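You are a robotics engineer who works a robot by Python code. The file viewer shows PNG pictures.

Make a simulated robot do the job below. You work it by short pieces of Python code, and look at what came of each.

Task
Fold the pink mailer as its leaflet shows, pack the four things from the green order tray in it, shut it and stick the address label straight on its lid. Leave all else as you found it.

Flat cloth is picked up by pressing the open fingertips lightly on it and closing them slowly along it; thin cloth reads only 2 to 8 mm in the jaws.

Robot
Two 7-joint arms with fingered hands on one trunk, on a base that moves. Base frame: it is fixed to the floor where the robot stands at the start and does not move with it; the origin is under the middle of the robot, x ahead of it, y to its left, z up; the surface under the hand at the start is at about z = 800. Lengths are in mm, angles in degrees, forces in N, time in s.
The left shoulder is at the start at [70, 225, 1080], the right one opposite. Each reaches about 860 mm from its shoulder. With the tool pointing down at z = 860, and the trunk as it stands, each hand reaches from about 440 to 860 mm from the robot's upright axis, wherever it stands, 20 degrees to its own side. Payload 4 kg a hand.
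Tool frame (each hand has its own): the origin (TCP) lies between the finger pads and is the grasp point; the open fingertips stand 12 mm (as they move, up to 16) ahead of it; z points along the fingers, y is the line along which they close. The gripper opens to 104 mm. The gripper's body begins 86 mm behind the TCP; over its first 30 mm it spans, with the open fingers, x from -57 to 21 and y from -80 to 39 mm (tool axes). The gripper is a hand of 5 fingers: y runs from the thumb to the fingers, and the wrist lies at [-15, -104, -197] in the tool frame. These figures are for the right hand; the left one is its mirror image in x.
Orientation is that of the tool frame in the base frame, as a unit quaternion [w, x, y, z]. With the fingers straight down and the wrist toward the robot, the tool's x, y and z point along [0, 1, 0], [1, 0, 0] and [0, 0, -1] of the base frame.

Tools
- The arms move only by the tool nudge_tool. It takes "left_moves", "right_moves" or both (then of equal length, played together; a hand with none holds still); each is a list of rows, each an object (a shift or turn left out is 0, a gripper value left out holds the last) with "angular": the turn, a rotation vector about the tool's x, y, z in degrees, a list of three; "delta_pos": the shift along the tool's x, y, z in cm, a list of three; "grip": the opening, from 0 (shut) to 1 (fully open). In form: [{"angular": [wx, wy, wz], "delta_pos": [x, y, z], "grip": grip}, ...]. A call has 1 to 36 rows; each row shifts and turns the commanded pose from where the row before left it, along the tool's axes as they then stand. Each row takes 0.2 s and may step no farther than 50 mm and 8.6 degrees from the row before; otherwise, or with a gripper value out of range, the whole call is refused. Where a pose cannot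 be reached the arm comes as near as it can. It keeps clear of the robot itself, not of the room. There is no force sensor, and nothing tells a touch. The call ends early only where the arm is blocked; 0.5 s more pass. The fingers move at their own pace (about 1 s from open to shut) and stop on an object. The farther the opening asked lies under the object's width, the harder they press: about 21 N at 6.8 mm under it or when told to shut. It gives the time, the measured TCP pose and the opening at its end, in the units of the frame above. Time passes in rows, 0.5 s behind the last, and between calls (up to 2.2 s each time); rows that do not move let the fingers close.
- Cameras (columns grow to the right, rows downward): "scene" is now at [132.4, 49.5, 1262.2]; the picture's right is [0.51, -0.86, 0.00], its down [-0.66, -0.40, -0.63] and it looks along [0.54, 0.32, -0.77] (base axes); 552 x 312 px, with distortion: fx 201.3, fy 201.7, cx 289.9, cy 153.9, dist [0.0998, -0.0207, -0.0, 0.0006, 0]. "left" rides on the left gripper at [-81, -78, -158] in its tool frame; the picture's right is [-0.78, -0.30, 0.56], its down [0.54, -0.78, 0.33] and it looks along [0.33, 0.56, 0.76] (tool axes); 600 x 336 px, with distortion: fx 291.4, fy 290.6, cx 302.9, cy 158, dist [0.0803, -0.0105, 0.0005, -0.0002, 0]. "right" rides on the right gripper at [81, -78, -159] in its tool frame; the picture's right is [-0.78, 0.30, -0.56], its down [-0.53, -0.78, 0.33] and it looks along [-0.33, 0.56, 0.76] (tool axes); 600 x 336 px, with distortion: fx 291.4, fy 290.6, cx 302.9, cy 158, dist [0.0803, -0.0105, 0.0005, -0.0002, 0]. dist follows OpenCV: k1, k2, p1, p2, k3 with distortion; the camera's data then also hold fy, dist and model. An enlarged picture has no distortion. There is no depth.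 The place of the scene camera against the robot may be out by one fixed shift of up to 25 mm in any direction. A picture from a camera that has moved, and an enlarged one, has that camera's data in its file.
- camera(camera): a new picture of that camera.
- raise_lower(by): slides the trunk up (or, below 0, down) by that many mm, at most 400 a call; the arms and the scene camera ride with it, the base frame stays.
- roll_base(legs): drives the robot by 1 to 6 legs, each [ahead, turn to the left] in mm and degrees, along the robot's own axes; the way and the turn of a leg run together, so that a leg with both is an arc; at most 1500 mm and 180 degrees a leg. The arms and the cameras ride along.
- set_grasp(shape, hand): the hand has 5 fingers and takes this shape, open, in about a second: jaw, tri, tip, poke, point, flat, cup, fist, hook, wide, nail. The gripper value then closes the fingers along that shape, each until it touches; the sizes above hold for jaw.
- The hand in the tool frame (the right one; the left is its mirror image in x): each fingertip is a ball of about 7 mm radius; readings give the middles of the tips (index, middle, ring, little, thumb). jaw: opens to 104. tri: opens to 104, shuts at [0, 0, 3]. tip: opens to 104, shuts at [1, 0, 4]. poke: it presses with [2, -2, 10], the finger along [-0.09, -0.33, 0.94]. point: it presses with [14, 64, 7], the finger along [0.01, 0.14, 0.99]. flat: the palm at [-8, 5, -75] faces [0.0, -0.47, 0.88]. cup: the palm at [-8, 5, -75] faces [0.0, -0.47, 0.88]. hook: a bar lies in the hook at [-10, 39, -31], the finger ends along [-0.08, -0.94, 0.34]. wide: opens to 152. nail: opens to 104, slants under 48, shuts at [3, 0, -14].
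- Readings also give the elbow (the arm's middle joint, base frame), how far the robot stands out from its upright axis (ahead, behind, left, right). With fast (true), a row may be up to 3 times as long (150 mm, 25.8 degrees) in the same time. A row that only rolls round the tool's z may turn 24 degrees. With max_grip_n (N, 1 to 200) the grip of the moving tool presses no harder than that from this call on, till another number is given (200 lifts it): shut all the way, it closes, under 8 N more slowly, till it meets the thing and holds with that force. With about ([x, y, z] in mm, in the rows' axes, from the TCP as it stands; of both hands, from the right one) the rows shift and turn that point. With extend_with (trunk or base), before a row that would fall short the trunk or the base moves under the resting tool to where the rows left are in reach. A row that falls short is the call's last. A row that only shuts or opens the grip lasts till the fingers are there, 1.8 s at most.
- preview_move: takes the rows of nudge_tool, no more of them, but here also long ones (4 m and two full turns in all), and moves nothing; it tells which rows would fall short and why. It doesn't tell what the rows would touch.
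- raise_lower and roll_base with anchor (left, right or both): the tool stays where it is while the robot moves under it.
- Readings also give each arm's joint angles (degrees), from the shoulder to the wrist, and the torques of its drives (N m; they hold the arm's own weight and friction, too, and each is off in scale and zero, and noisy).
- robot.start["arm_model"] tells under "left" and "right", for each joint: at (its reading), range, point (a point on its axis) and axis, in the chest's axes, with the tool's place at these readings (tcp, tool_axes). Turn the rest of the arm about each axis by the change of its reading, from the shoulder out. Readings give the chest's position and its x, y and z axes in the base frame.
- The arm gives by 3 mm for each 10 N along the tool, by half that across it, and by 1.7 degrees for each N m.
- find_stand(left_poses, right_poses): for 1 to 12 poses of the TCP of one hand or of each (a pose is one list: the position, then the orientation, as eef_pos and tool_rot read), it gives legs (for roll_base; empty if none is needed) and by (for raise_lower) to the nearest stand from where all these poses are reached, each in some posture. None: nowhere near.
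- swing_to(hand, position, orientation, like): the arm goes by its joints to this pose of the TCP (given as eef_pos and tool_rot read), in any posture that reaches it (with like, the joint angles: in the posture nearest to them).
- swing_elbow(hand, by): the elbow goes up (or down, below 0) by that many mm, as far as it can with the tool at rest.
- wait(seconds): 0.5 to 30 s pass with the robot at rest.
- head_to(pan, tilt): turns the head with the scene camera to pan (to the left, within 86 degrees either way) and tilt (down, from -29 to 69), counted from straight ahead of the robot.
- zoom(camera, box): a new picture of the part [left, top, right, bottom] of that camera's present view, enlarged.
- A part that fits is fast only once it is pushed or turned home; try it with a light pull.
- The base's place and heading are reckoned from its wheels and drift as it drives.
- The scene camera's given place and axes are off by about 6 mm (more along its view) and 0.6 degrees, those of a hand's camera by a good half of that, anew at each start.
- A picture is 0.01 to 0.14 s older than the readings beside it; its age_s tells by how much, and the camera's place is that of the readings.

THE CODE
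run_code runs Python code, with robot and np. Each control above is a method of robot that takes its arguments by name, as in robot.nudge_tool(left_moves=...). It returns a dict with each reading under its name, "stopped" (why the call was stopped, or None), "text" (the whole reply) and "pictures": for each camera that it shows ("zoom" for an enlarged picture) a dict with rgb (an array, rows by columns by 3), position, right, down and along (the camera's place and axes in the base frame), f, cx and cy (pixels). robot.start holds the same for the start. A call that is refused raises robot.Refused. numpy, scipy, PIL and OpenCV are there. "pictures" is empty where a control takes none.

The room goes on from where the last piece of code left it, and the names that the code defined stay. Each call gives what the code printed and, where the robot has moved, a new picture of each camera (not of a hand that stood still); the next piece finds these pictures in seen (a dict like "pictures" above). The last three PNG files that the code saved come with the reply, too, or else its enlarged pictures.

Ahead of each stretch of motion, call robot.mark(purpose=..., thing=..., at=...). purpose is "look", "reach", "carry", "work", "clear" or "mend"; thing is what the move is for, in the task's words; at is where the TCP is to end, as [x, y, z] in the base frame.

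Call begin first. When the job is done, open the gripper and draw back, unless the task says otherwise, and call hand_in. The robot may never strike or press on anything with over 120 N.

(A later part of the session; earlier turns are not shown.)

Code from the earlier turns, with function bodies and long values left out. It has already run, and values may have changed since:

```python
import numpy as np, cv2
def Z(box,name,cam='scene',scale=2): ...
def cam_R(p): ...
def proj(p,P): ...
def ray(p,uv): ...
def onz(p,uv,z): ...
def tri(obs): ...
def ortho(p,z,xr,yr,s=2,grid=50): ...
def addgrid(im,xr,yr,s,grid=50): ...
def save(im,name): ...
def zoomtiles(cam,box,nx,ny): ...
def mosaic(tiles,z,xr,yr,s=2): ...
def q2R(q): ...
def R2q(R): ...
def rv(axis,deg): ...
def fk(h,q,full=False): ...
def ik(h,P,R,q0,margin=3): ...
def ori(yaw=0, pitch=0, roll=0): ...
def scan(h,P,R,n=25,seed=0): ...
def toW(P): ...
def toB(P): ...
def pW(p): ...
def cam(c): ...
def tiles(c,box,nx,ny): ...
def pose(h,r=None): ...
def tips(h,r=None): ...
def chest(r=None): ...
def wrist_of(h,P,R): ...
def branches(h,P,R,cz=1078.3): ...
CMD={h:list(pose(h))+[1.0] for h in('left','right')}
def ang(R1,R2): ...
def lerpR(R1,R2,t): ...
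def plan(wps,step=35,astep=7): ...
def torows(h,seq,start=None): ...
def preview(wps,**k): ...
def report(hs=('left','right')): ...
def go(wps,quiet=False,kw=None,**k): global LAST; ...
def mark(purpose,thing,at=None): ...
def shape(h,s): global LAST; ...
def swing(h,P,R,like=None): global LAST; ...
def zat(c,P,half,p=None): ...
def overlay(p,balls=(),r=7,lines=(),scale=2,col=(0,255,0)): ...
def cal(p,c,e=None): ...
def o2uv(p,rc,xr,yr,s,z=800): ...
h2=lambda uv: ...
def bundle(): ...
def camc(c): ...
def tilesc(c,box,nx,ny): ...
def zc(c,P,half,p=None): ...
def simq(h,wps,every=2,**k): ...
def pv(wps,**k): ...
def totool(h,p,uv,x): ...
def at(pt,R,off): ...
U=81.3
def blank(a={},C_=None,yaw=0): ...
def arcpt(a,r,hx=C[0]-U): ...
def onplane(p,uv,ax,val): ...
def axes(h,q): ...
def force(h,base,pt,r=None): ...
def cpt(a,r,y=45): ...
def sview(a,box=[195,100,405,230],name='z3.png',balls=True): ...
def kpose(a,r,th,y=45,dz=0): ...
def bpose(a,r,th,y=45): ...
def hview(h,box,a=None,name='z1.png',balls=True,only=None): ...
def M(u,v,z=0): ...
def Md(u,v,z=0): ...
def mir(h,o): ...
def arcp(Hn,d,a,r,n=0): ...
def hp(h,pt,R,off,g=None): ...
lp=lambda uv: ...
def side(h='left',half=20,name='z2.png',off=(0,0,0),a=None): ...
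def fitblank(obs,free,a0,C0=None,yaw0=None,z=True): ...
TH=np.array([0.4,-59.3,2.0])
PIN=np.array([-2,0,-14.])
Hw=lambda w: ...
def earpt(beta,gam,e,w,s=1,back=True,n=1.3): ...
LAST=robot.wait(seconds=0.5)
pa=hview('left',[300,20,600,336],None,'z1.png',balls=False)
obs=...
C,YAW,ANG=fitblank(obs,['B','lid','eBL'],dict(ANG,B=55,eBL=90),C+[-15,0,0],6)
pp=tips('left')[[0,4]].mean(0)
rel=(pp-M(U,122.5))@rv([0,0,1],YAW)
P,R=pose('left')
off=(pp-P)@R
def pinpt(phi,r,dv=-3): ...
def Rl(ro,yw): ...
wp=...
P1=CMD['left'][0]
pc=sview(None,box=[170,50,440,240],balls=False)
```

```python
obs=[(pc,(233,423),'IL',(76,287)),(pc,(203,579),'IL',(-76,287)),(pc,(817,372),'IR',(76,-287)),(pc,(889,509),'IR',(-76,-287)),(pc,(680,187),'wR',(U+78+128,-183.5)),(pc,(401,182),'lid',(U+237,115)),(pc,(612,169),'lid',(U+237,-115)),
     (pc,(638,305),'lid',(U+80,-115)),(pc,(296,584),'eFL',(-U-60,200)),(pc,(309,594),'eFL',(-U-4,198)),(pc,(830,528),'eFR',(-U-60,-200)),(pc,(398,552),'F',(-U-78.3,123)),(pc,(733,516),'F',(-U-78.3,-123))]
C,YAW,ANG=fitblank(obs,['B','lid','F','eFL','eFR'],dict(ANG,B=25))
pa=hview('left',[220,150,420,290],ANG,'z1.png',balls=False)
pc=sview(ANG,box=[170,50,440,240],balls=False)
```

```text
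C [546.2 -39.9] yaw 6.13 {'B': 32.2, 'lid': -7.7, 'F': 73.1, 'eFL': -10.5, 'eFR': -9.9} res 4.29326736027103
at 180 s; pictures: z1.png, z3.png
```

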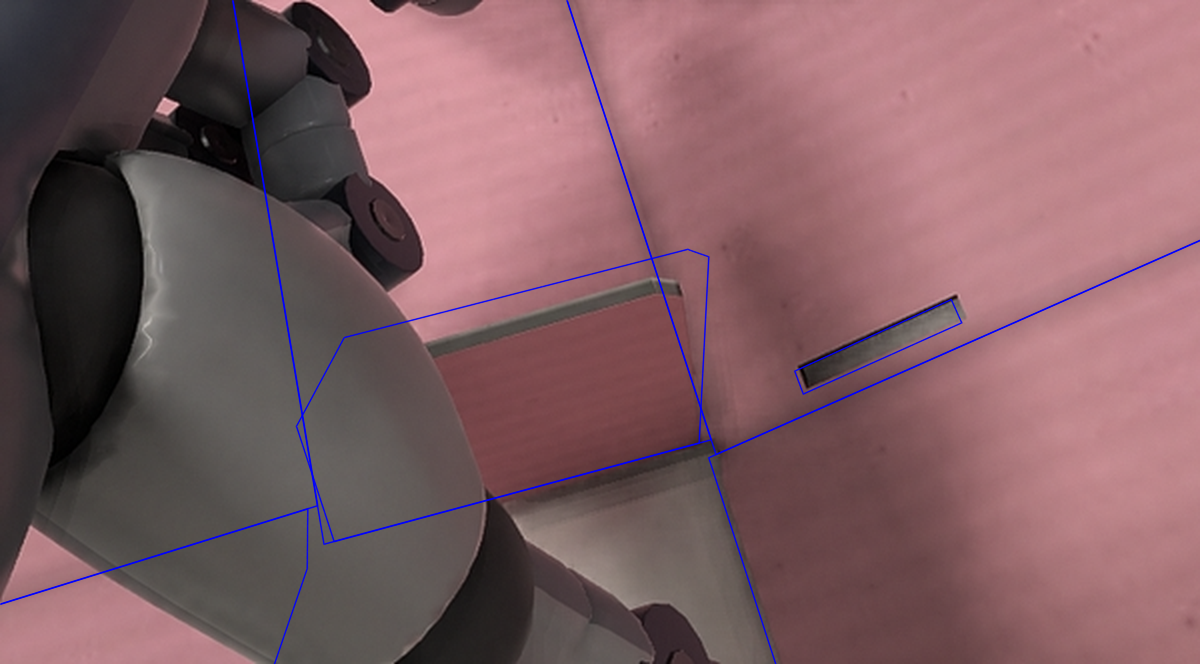

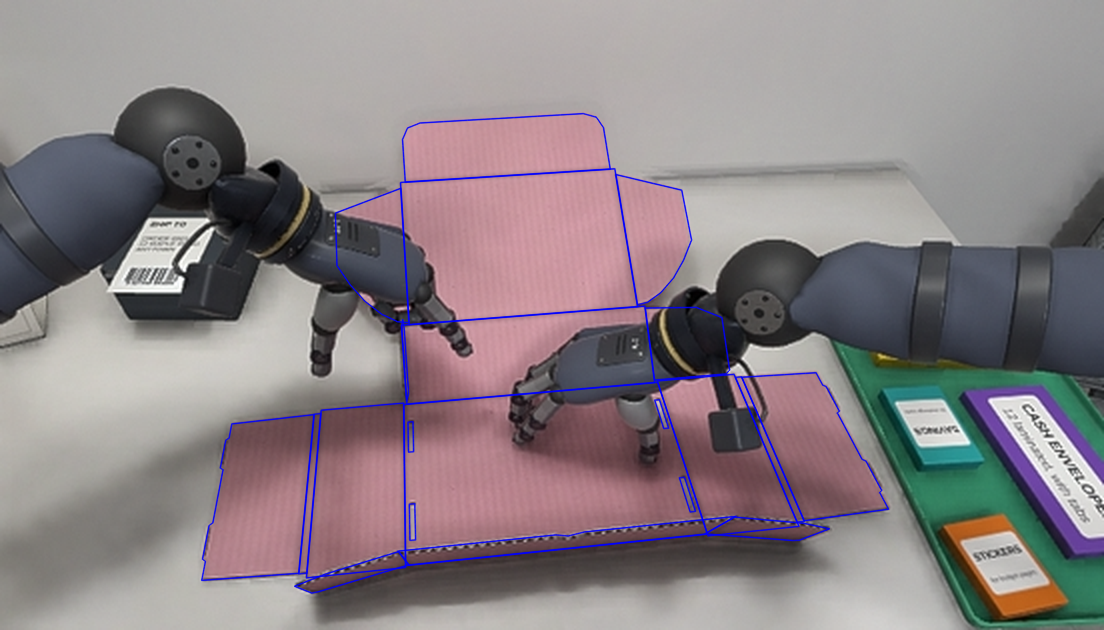

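```python
ANG.update(B=30,lid=-6,eBL=93,F=73.5)
def earwp(h,s,back,sch,pitch=28,e=56):
    return [{h:hp(h,earpt(b,g,e,w,s,back,11),ori(y,pitch),TH)} for b,g,w,y in sch]
schF=[(74,-22,52,-112),(75,0,52,-114),(76,25,52,-118),(77,50,52,-124),(76,75,52,-130),(72,100,52,-134),(66,122,52,-135),(60,143,52,-135),(54,161,52,-135),(48,174,52,-135),(44,176,52,-135)]
e0=earpt(74,-22,56,52,1,False,11); print(e0)
pre=[dict(left=hp('left',[470,150,905],ori(-98,16),TH)),dict(left=hp('left',e0+[0,0,42],ori(-110,26),TH))]
wp=pre+earwp('left',1,False,schF)
pv(wp); simq('left',wp,3)
for w in wp: print(w['left'][0],w['left'][0]+w['left'][1]@TH)
```

```text
[403.1 116.  843.4]
19 rows; every row is in reach
0 [556.9  88.5 906.2] [ 62.8  45.1 -64.4 105.8  94.5 -64.9 -32.3] e0 elb [ 370.6  446.9 1046.4]
3 [461.7  94.2 923.3] [ 52.7  56.  -57.9 119.6 110.  -60.7 -48.7] e0 elb [ 312.4  490.1 1038.9]
6 [384.8  66.8 913.2] [ 43.5  56.  -57.3 125.2 118.1 -58.9 -62. ] e0 elb [ 292.2  490.4 1014.4]
9 [401.1  79.5 879. ] [ 40.6  53.6 -57.6 116.2 122.  -64.7 -73.8] e0 elb [292.2 481.7 998.8]
12 [453.2  63.  894.5] [ 52.1  38.1 -60.2  96.5 125.6 -84.8 -80.1] e0 elb [367.3 416.3 992.8]
15 [430.5   0.4 897.9] [ 53.9  29.2 -63.7  96.8 122.7 -82.5 -76.2] e0 elb [393.  371.3 983.3]
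18 [394.6 -20.6 878.4] [ 50.7  28.6 -66.2 102.  118.9 -77.1 -74. ] e0 elb [383.9 368.  967.9]
[461.7  94.2 923.3] [470. 150. 905.]
[384.8  66.8 913.2] [403.1 116.  885.4]
[383.5  68.4 873. ] [403.1 116.  843.4]
[401.1  79.5 879. ] [422.4 126.3 849.4]
[422.6  83.1 885.4] [447.1 128.3 855.8]
[441.5  77.4 890.3] [470.6 119.8 860.7]
[453.2  63.  894.5] [486.5 102.1 864.9]
[454.2  41.6 898.7] [490.2  78.4 869.1]
[445.2  19.8 900.8] [481.9  55.9 871.2]
[430.5   0.4 897.9] [467.1  36.4 868.3]
[413.6 -12.8 890.5] [450.2  23.3 860.9]
[399.3 -19.5 881.5] [435.9  16.6 851.9]
[394.6 -20.6 878.4] [431.3  15.5 848.8]
at 182 s; pictures: scene
```

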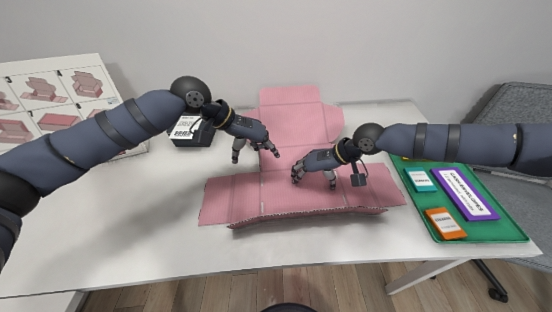

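```python
mark('reach','left ear of the front wall',wp[2]['left'][0]); go(wp[:3],quiet=True)
mark('work','left ear of the front wall',wp[-1]['left'][0]); go(wp[3:])
print(LAST['left_fingertips'][4],tips('left')[4],LAST['left_joint torques'])
pc=sview(dict(ANG,F=46,eFL=174),box=[200,150,400,260],balls=False)
```

```text
left P [396.6 -19.2 879.7] err [1.9 1.4 1.3] rot err [ 0.  -0.3 -0.2] w 88.7 q [ 51.1  28.9 -66.4 102.  119.1 -77.2 -74.4]
t 188.9 chest [  78.4    0.1 1150.7] stopped None
[1.5, -56.9, 2.8] [432.5  14.3 850.7] [13.7, -2.38, 5.1, 3.23, 1.05, 0.2, 0.24]
at 190 s; pictures: scene, left, z3.png
```

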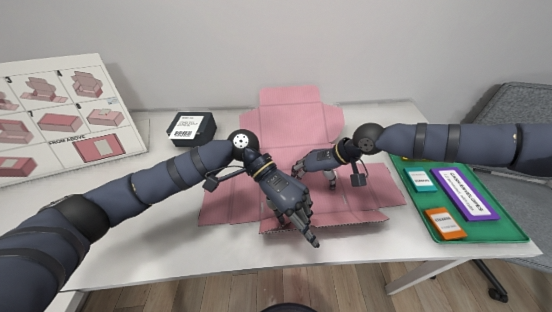

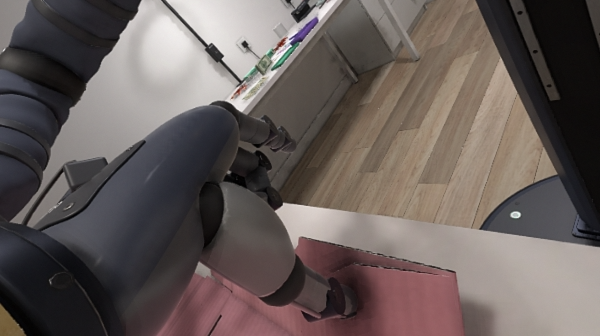

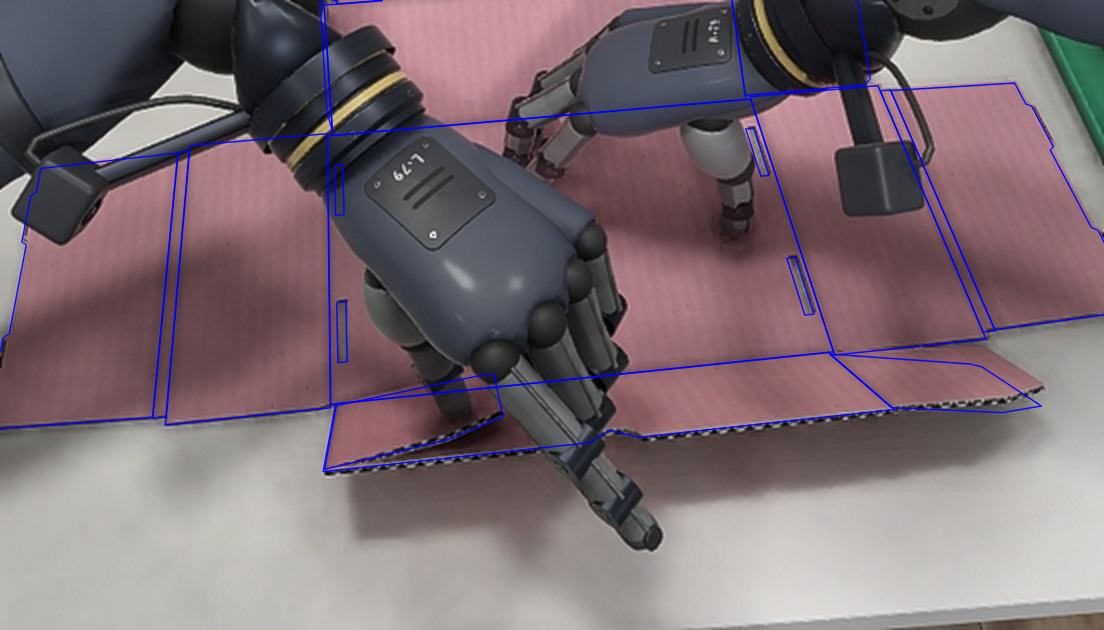

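```python
pa=hview('left',[280,210,480,336],dict(ANG,F=46,eFL=170),'z1.png',balls=False,only=['F','eFL'])
wp=earwp('left',1,False,[(56,158,52,-135),(68,130,52,-135),(73,100,52,-132),(73,75,52,-126)])
e1=earpt(73,70,56,52,1,False,11)
wp+=[dict(left=hp('left',e1+Md(5,12,45),ori(-112,20),TH))]
mark('clear','left ear of the front wall',wp[-1]['left'][0]); go(wp)
pc=sview(dict(ANG,eFL=90),box=[200,150,400,260],balls=False)
```

```text
left P [463.2  66.4 934.4] err [ 0.  -1.   1.2] rot err [-0.1 -0.3  0.1] w 95.4 q [ 55.9  47.3 -59.2 110.8 118.5 -69.8 -60.7]
t 194.2 chest [  78.5    0.2 1151.1] stopped None
at 195 s; pictures: scene, left, z1.png, z3.png
```

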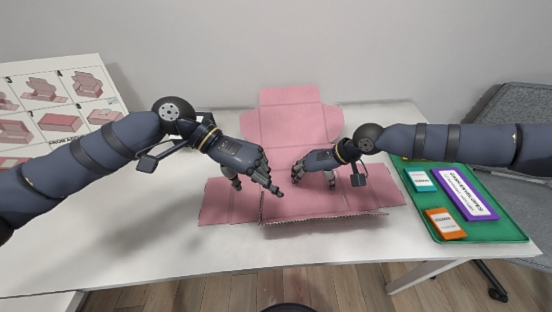

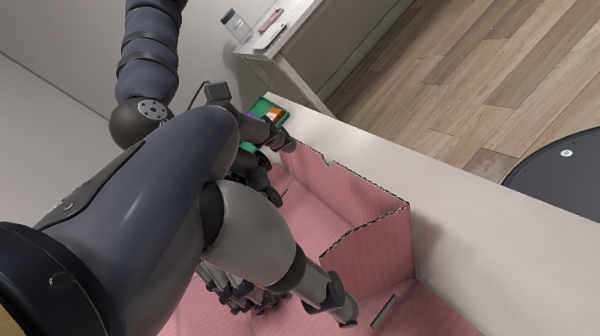

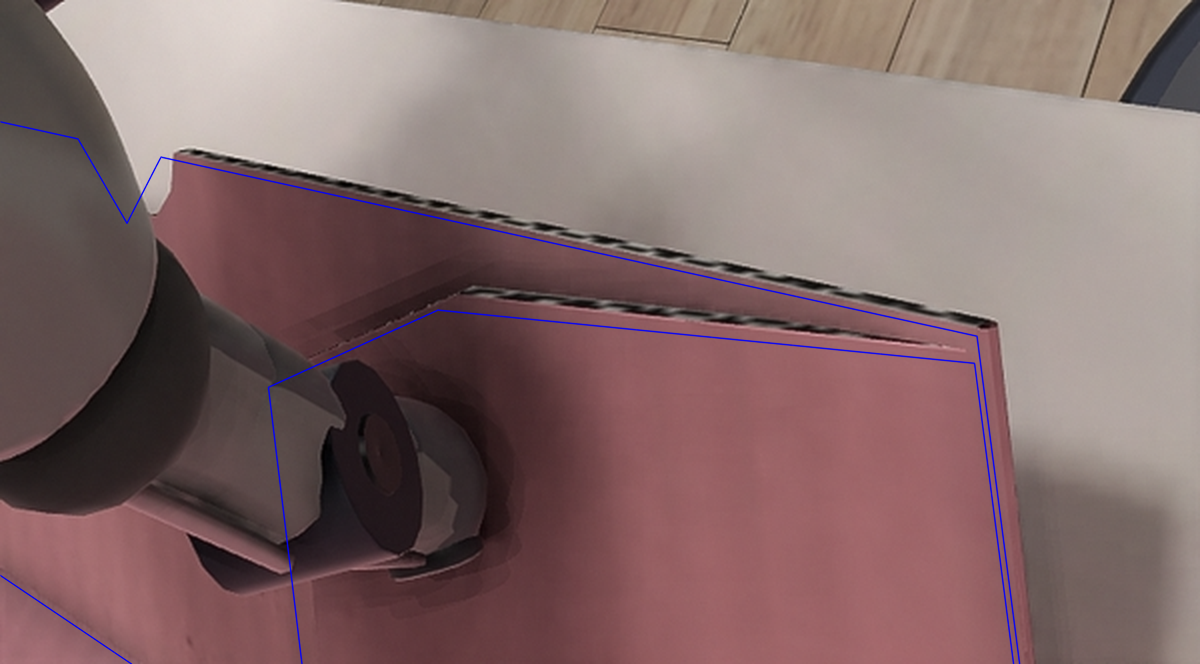

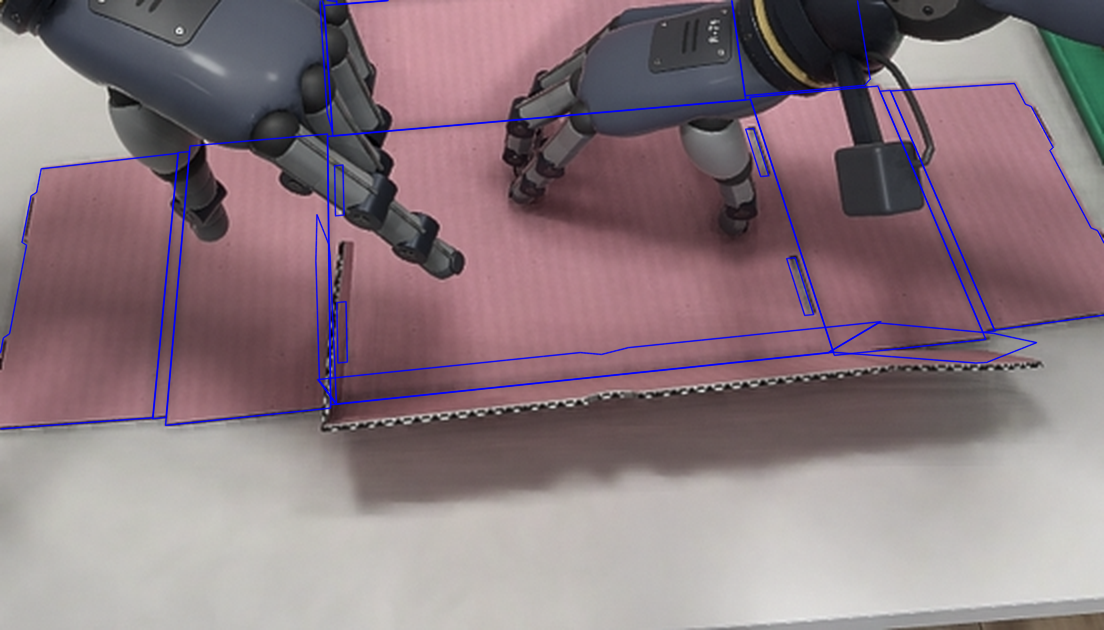

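```python
ANG.update(F=59,eFL=97,eFR=-4,eBR=0)
RpL=ori(-90+YAW,0.3); PpL=M(15,42,0); PpL[2]=807.5
schB=[(31,-3,78,50,45),(32,8,74,50,45),(33,20,70,50,42),(34,35,66,50,38),(34,52,62,49,33),(33,72,60,47,29),(30,95,60,44,26),(25,118,60,39,25),(20,140,60,35,25),(16,157,60,33,25),(13,169,60,32,25)]
wB=[dict(right=hp('right',earpt(b,g,e,w,-1,True,11),ori(80,th),TH)) for b,g,e,w,th in schB]
e0=earpt(30,-3,94,50,-1,True,11); print(e0,PpL)
pre=[dict(right=((566,-95,880),ori(78,8),None),left=((490,60,938),ori(-102,10),0.9)),
     dict(right=hp('right',e0+[-25,0,75],ori(80,30),TH),left=(PpL+[0,0,100],RpL,0.9)),
     dict(right=hp('right',e0+[0,-4,22],ori(80,43),TH),left=(PpL+[0,0,14],RpL,0.9)),
     dict(right=hp('right',e0,ori(80,45),TH),left=(PpL,RpL,0.9),n=3)]
pv(pre+wB)
mark('reach','right ear of the back wall',pre[-1]['right'][0]); go(pre)
print(tips('left')[[0,4]],tips('right')[4])
pc=sview(ANG,box=[200,90,440,240],balls=False)
pb=hview('right',[150,150,400,336],ANG,'z1.png',balls=False,only=['eBR','B'])
```

```text
[ 701.1 -240.3  813.2] [556.7   3.4 807.5]
25 rows; every row is in reach
left P [559.9   1.7 811.4] err [ 3.2 -1.7  3.9] rot err [ 0.3 -0.1  0.3] w 93.3 q [ 60.7  30.8 -76.1  97.5  79.4 -56.7 -24.5]
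right P [ 706.1 -202.4  859.4] err [-1.7 -2.1  2.8] rot err [-0.4 -0.2 -0. ] w 98.6 q [ 53.7  34.9 -51.2  42.9 142.7 -77.8 -99.9]
t 201.2 chest [  77.     0.6 1148.9] stopped None
[[566.5 -54.3 808.1]
 [553.   56.3 808. ]] [ 699.7 -243.   815.9]
at 201 s; pictures: scene, right, left, z3.png, z1.png
```

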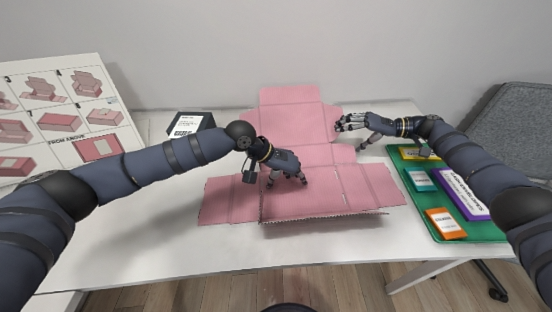

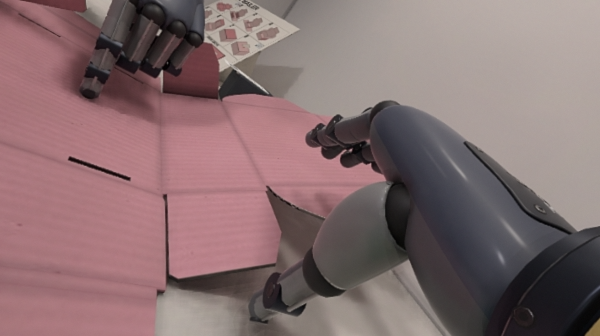

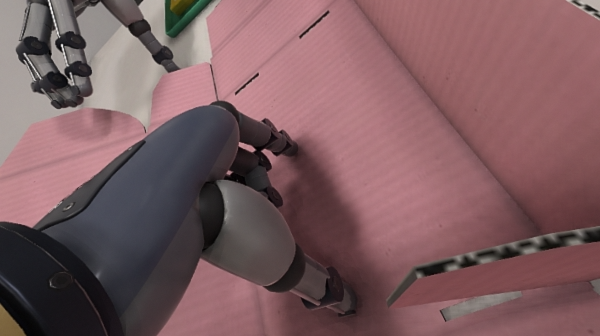

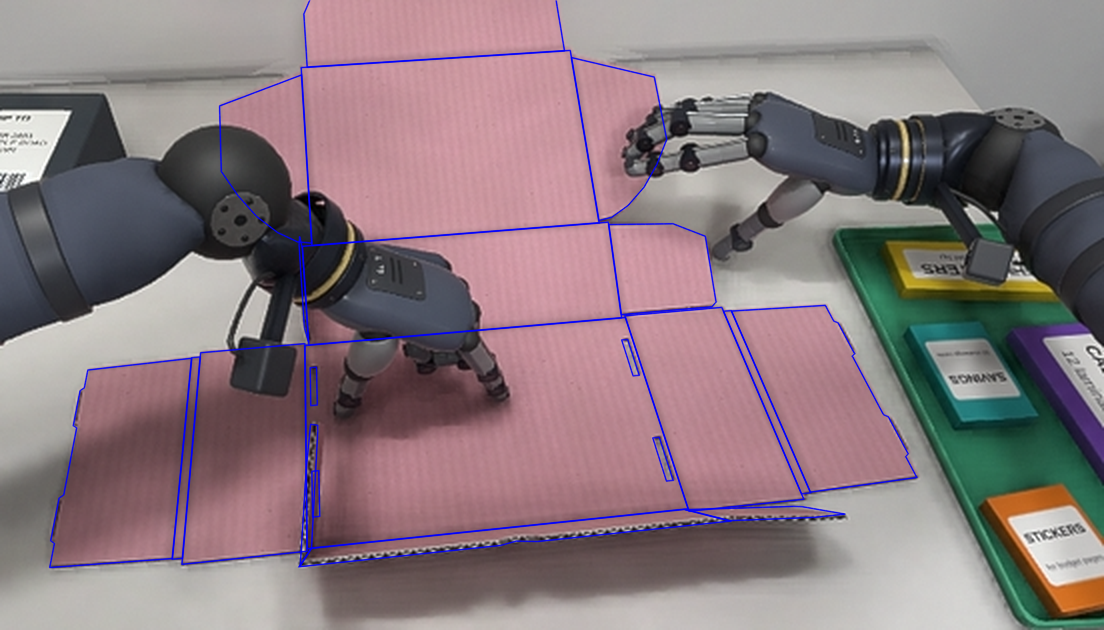

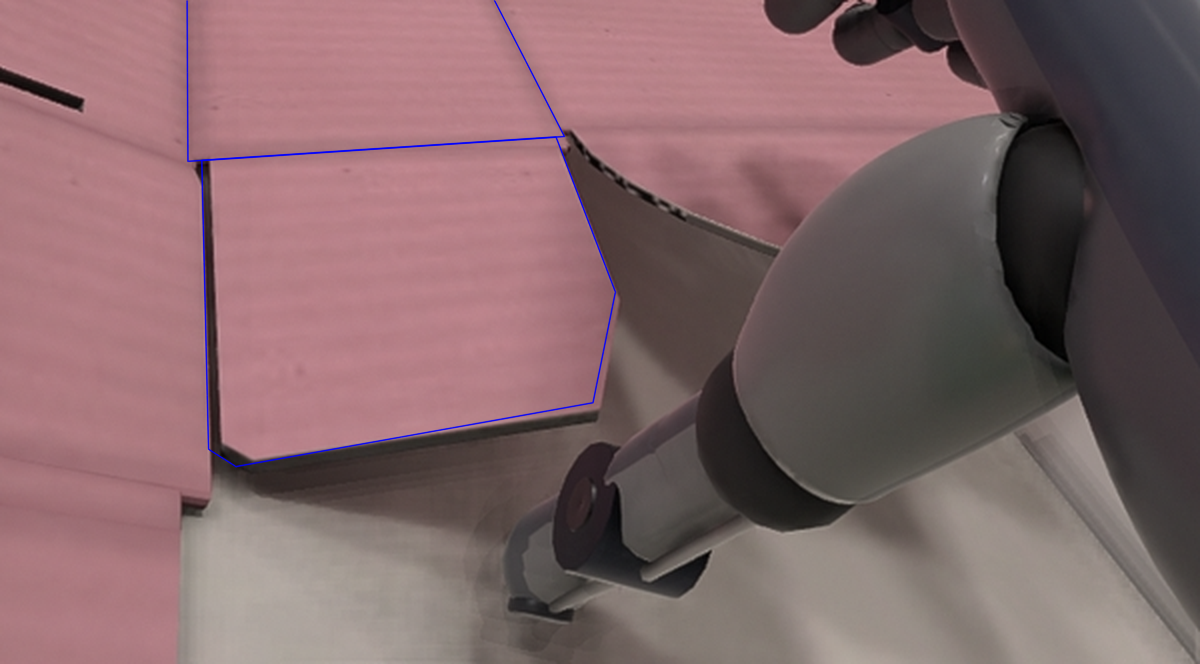

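```python
mark('work','right ear of the back wall',wB[-1]['right'][0])
go([dict(wB[0],n=2)]+wB[1:])
print(tips('right')[4],LAST['right_fingertips'][4])
pc=sview(dict(ANG,B=14,eBR=168),box=[260,100,400,190],balls=False)
pb=hview('right',[150,150,400,336],dict(ANG,B=14,eBR=168),'z1.png',balls=False,only=['eBR','B'])
```

```text
right P [668.3 -42.1 858.7] err [-0.6 -0.5  1. ] rot err [-0.2 -0.4 -0.4] w 96.1 q [ 58.5  34.  -66.   76.7 116.2 -48.3 -64.2]
t 204.3 chest [  78.2    0.2 1150. ] stopped None
[658.9 -90.5 833.7] [0.7, -55.2, 2.0]
at 206 s; pictures: scene, right, z3.png, z1.png
```

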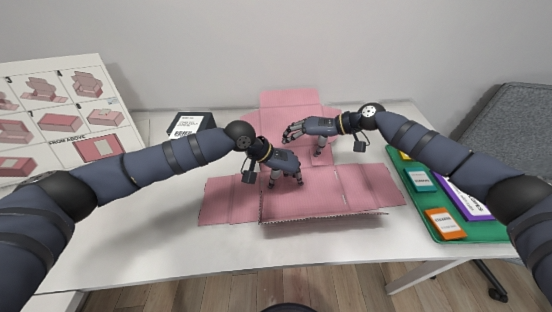

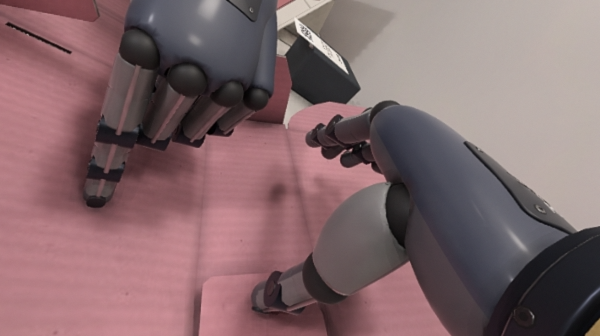

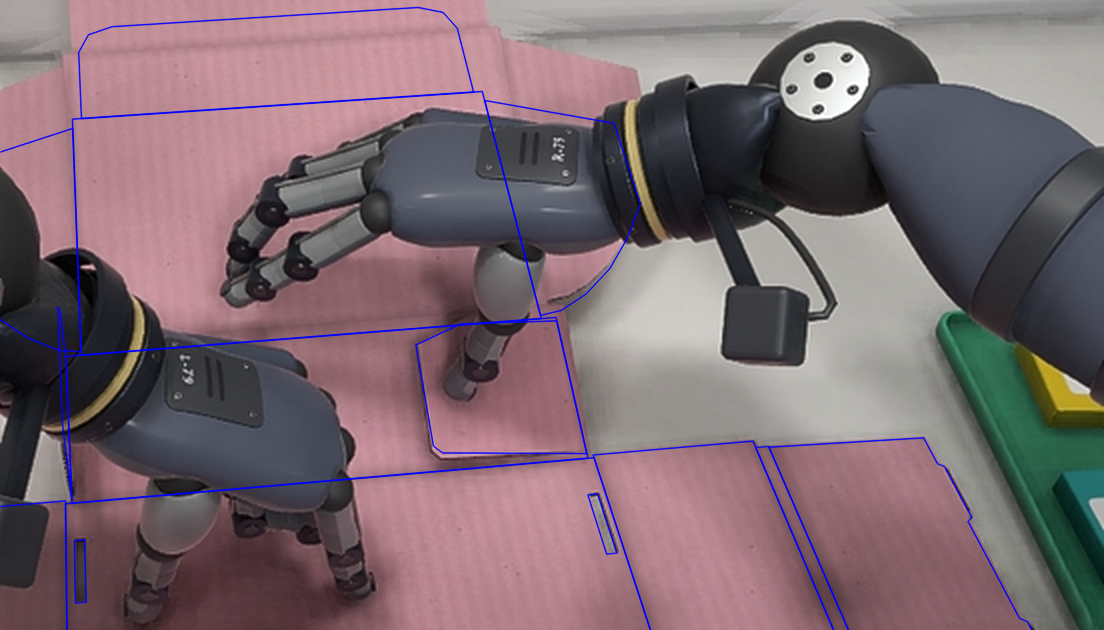

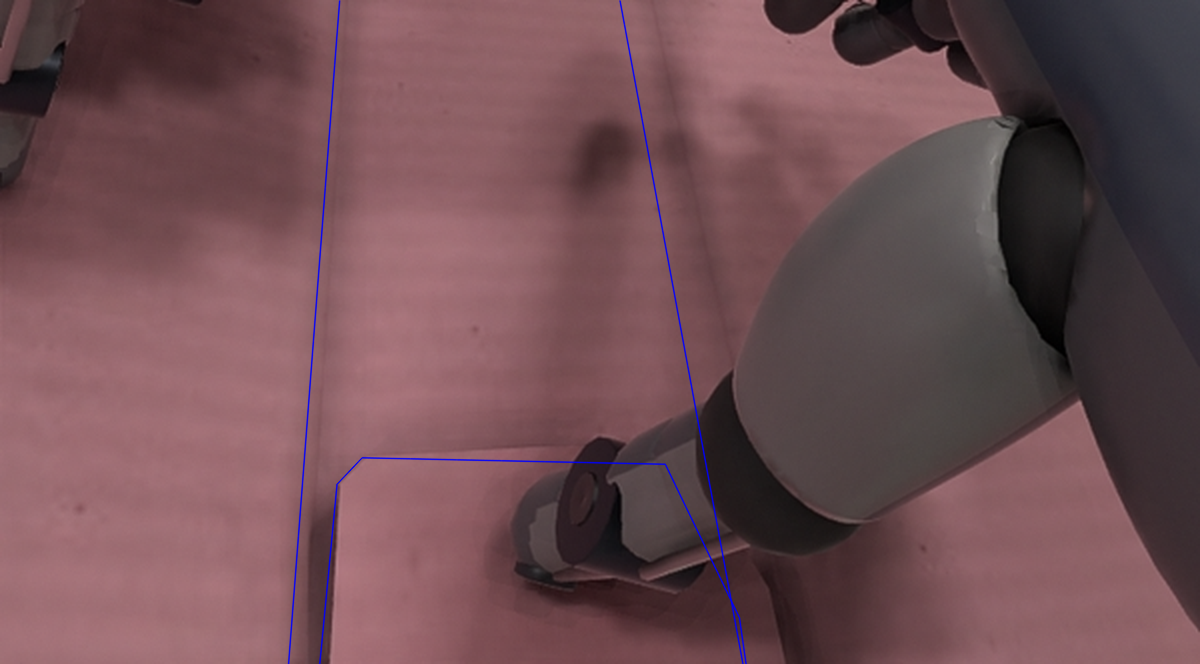

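```python
rel=[dict(right=hp('right',earpt(b,g,60,w,-1,True,11),ori(80,25),TH)) for b,g,w in[(24,150,34),(28,120,38),(30,92,42),(30,66,44)]]
schF=[(60,-30,50,116,57),(60,-8,50,118,57),(61,16,50,122,57),(62,42,50,128,58),(62,68,47,134,59),(60,94,42,139,60),(57,118,36,142,61),(54,140,32,142,62),(51,158,30,142,62),(48,170,30,142,62)]
wF=[dict(right=hp('right',earpt(b,g,e,w,-1,False,11),ori(y,28),TH)) for b,g,w,y,e in schF]
e0=earpt(60,-30,57,50,-1,False,11)+Md(-14,0,10); print(e0)
wF[0]=dict(right=hp('right',e0,ori(116,28),TH))
tr=[dict(right=hp('right',M(30,-185,105),ori(90,25),TH)),dict(right=hp('right',e0+[12,0,62],ori(112,27),TH))]
pv(rel+tr+wF)
for w in wF: print(w['right'][0]+w['right'][1]@TH)
```

```text
[ 411.6 -221.7  836.3]
24 rows; every row is in reach
[ 410.9 -222.1  836.3]
[ 442.6 -229.8  835.9]
[ 464.3 -230.4  848.2]
[ 486.8 -220.7  860.5]
[ 503.8 -200.7  867.2]
[ 510.  -174.4  868.7]
[ 505.7 -149.   864.3]
[ 493.8 -128.7  856.3]
[ 479.3 -117.2  846.3]
[ 467.7 -112.7  838.7]
at 208 s; pictures: scene
```

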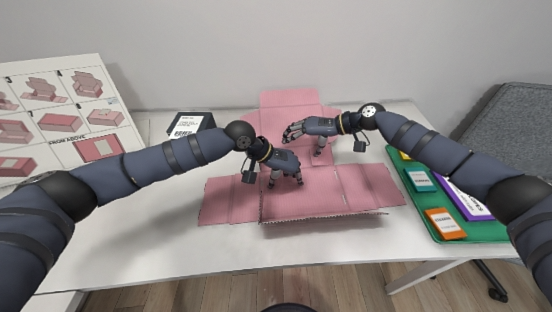

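```python
mark('reach','right ear of the front wall',wF[0]['right'][0]); go(rel+tr+wF[:1],quiet=True)
mark('work','right ear of the front wall',wF[-1]['right'][0]); go(wF[1:])
print(tips('right')[4],LAST['right_fingertips'][4])
pc=sview(dict(ANG,B=28,eBR=94,F=50,eFR=168),box=[230,120,410,250],balls=False)
pb=hview('right',[120,200,360,336],dict(ANG,F=50,eFR=168),'z1.png',balls=False,only=['eFR','F'])
```

```text
right P [427.4 -80.9 868.3] err [-0.  -0.2 -0.1] rot err [-0.3 -0.4 -0.2] w 96.8 q [ 54.3  38.  -67.9  95.  127.2 -90.7 -89.5]
t 214.3 chest [  78.2    0.2 1151.2] stopped None
[ 469.3 -111.4  840. ] [-2.0, -59.0, 1.2]
at 216 s; pictures: scene, right, z3.png, z1.png
```

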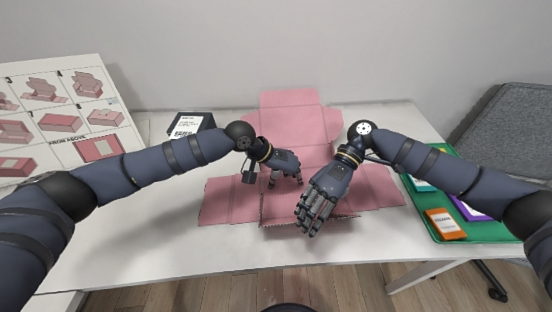

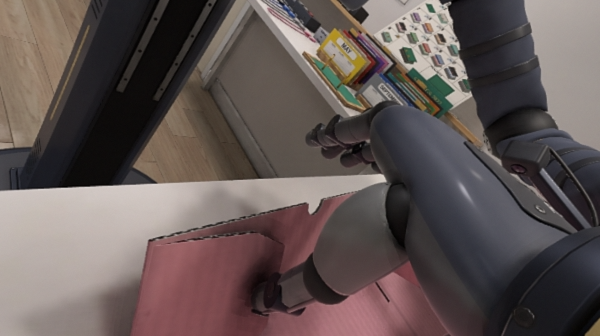

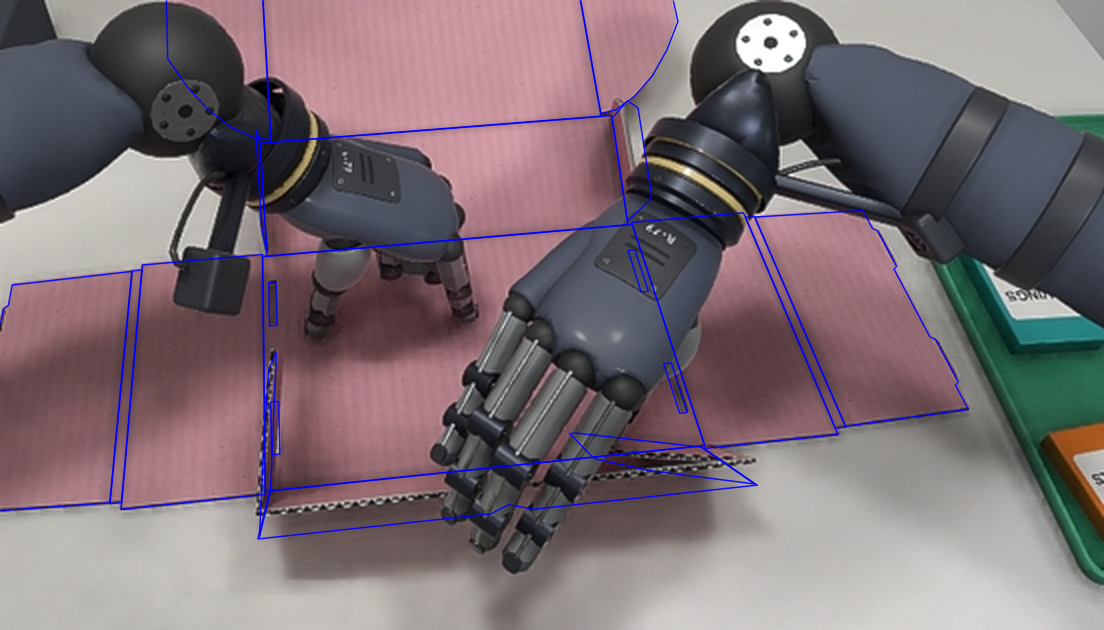

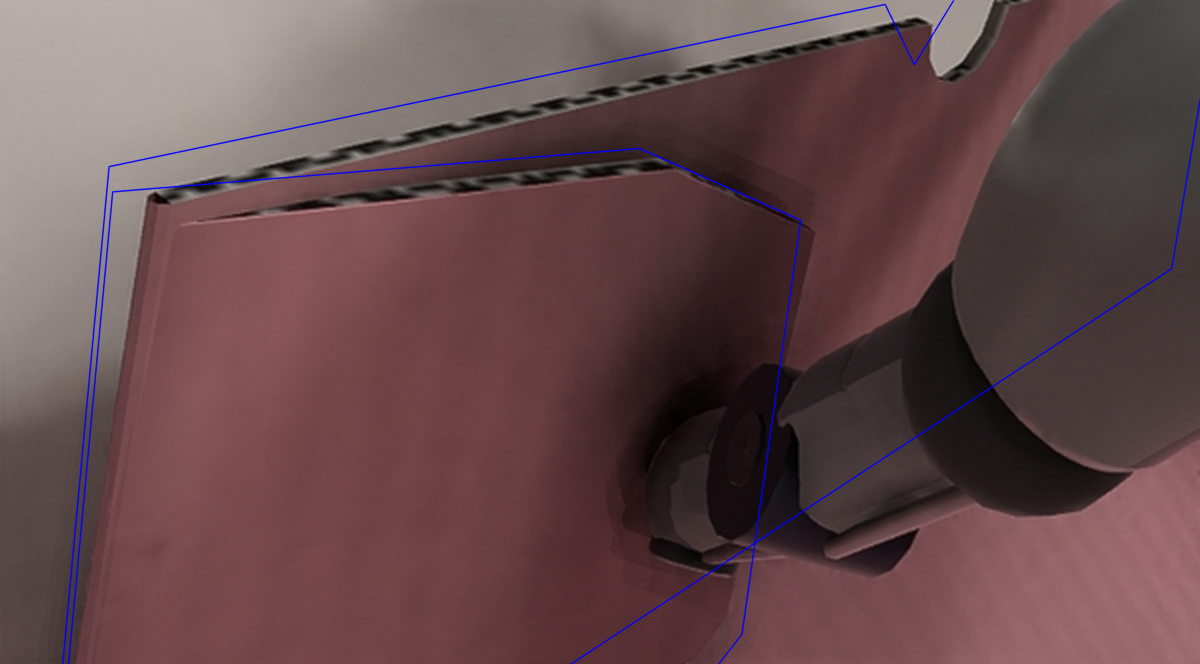

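```python
ANG.update(F=58,eFR=170,B=28,eBR=100)
def RL(ro,gam=93,pit=0): return rv(Md(0,-1),ro)@ori(-90+YAW,pit)
PP=earpt(28,93,68,47); print(PP)
Rg=RL(20)
wp=[dict(left=(CMD['left'][0]+[0,0,60],None,None)),dict(left=(M(35,75,112),RL(8),0.6)),dict(left=hp('left',PP+Rg@[0,0,-32],Rg,PIN,0.45))]
pv(wp)
mark('reach','left ear of the back wall',at(PP,Rg,PIN)); go(wp)
pa=hview('left',[220,130,440,336],ANG,'z1.png',balls=False,only=['eBL','B'])
pc=sview(ANG,box=[200,90,340,190],balls=False)
```

```text
[623.7  89.3 884.1]
6 rows; every row is in reach
left P [621.3  88.8 901.3] err [ 1.8 -0.1 -0.4] rot err [-0.3  0.1  0.1] w 46.9 q [ 66.4  44.3 -70.7 107.1  75.1 -55.5 -31.5]
t 220.3 chest [  79.4   -0.5 1151.9] stopped None
at 222 s; pictures: scene, left, z1.png, z3.png
```

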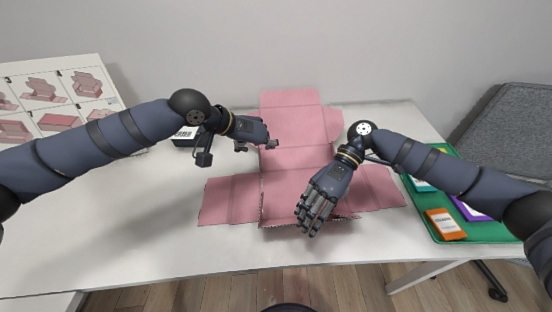

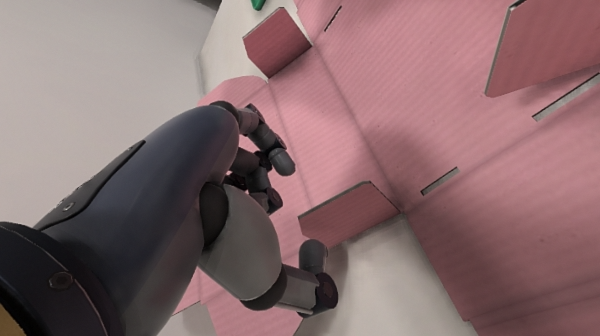

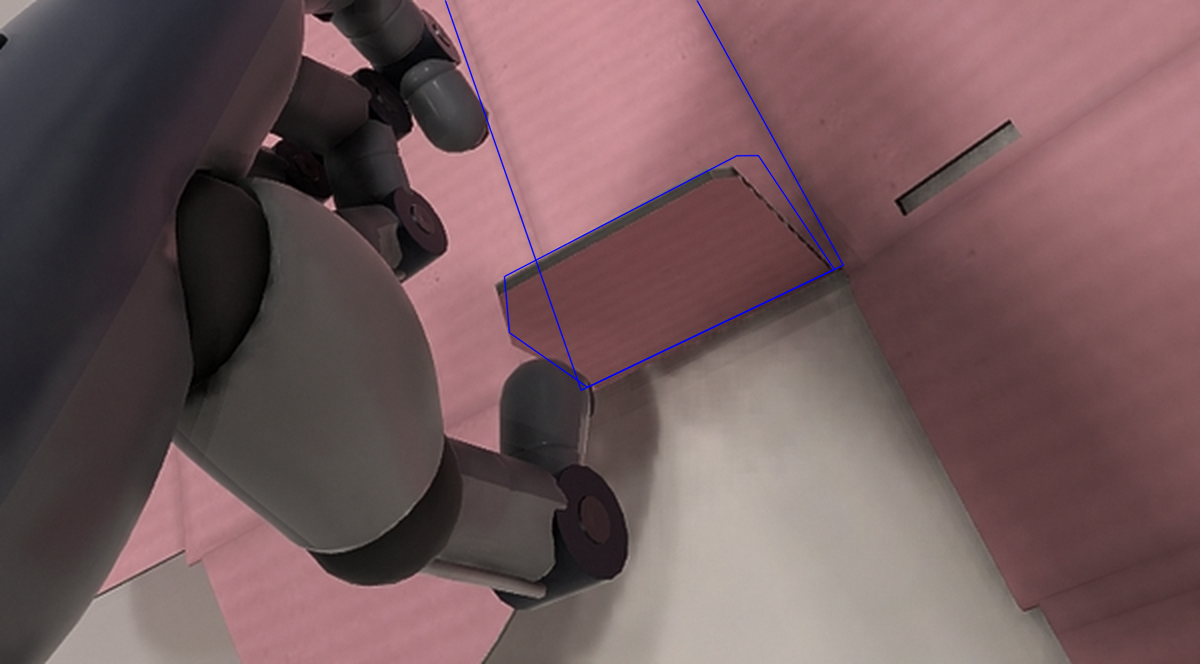

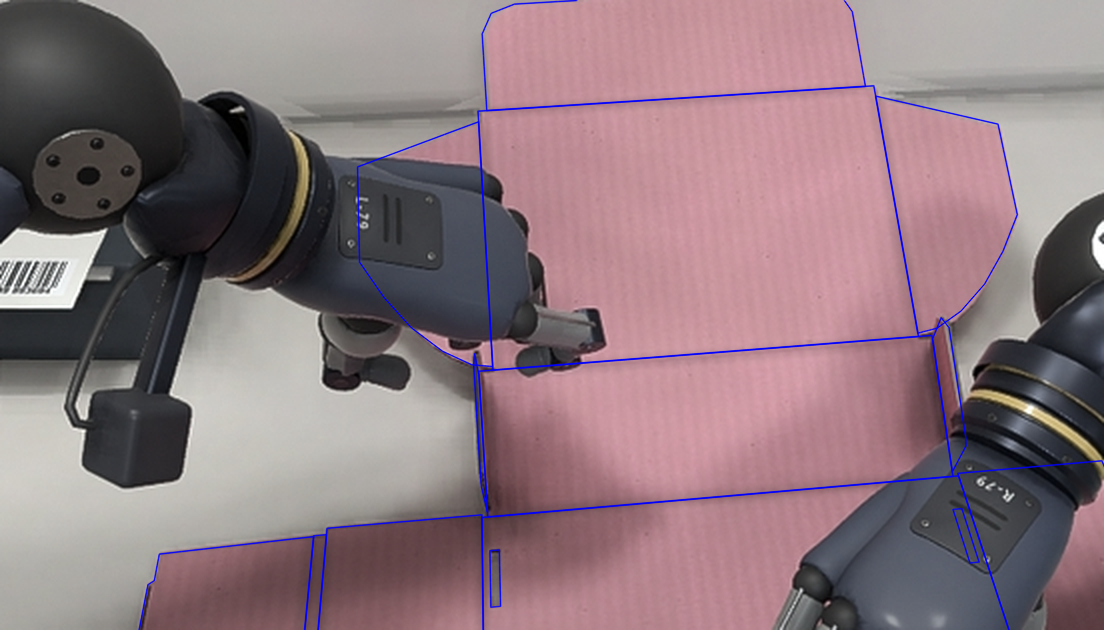

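```python
import inspect
ANG['B']=27
sview(ANG,[150,70,450,250],'z3.png')
hview('left',[0,0,600,336],ANG,'z1.png')
hview('right',[0,0,600,336],ANG,'z2.png')
report()
print(LAST['text'])
```

```text
left P [621.3  88.8 901.3] err [ 1.8 -0.1 -0.4] rot err [-0.3  0.1  0.1] w 46.9 q [ 66.4  44.3 -70.7 107.1  75.1 -55.5 -31.5]
right P [428.1 -80.7 866.9] err [ 0.7 -0.  -1.5] rot err [-0.1 -0.3 -0.4] w 95.1 q [ 54.2  38.  -67.9  94.8 127.2 -90.7 -89.6]
t 220.3 chest [  79.4   -0.5 1151.9] stopped None
time: 220.3
left_eef_pos: [463.7, 234.0, 901.3]
left_tool_rot: [-0.032, 0.965, 0.199, 0.17]
left_gripper_width: 46.9
left_shape: nail
left_fingertips: [[-0.7, 30.0, -14.1], [8.6, -4.0, -48.2], [24.8, -6.6, -54.8], [36.5, -8.2, -61.8], [-0.5, -30.5, -16.0]]
left_joint angles: [66.4, 44.3, -70.7, 107.1, 75.1, -55.5, -31.5]
left_joint torques: [14.4, 0.22, 6.73, 1.3, -0.01, 0.81, 0.21]
left_elbow: [130.8, 502.8, 1059.4]
right_eef_pos: [328.3, 15.5, 866.9]
right_tool_rot: [-0.134, -0.547, 0.802, 0.198]
right_gripper_width: 95.1
right_shape: jaw
right_fingertips: [[6.3, 58.4, 2.9], [-11.0, 59.1, 4.4], [-28.0, 59.4, -0.1], [-43.0, 56.8, -19.0], [0.0, -55.4, 1.8]]
right_joint angles: [54.2, 38.0, -67.9, 94.8, 127.2, -90.7, -89.6]
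right_joint torques: [13.99, 0.46, 7.21, 1.98, 1.09, -0.12, -0.13]
right_elbow: [375.3, -315.9, 998.8]
left joints allow a turn about the tool's z of: [170.0, -120.0]
trunk travel left (down, up): [-646.0, 294.0]
robot x, y, heading: [-29.5, -10.8, 16.9]
stands out: [582.0, 270.0, 516.0, 491.0]
chest position: [-28.6, -9.5, 1151.9]
chest axes: [[0.9564, 0.292, -0.0002], [-0.292, 0.9564, 0.0], [0.0002, 0.0001, 1.0]]
head pan, tilt: [0.0, 47.9]
at 225 s; pictures: z3.png, z1.png, z2.png
```

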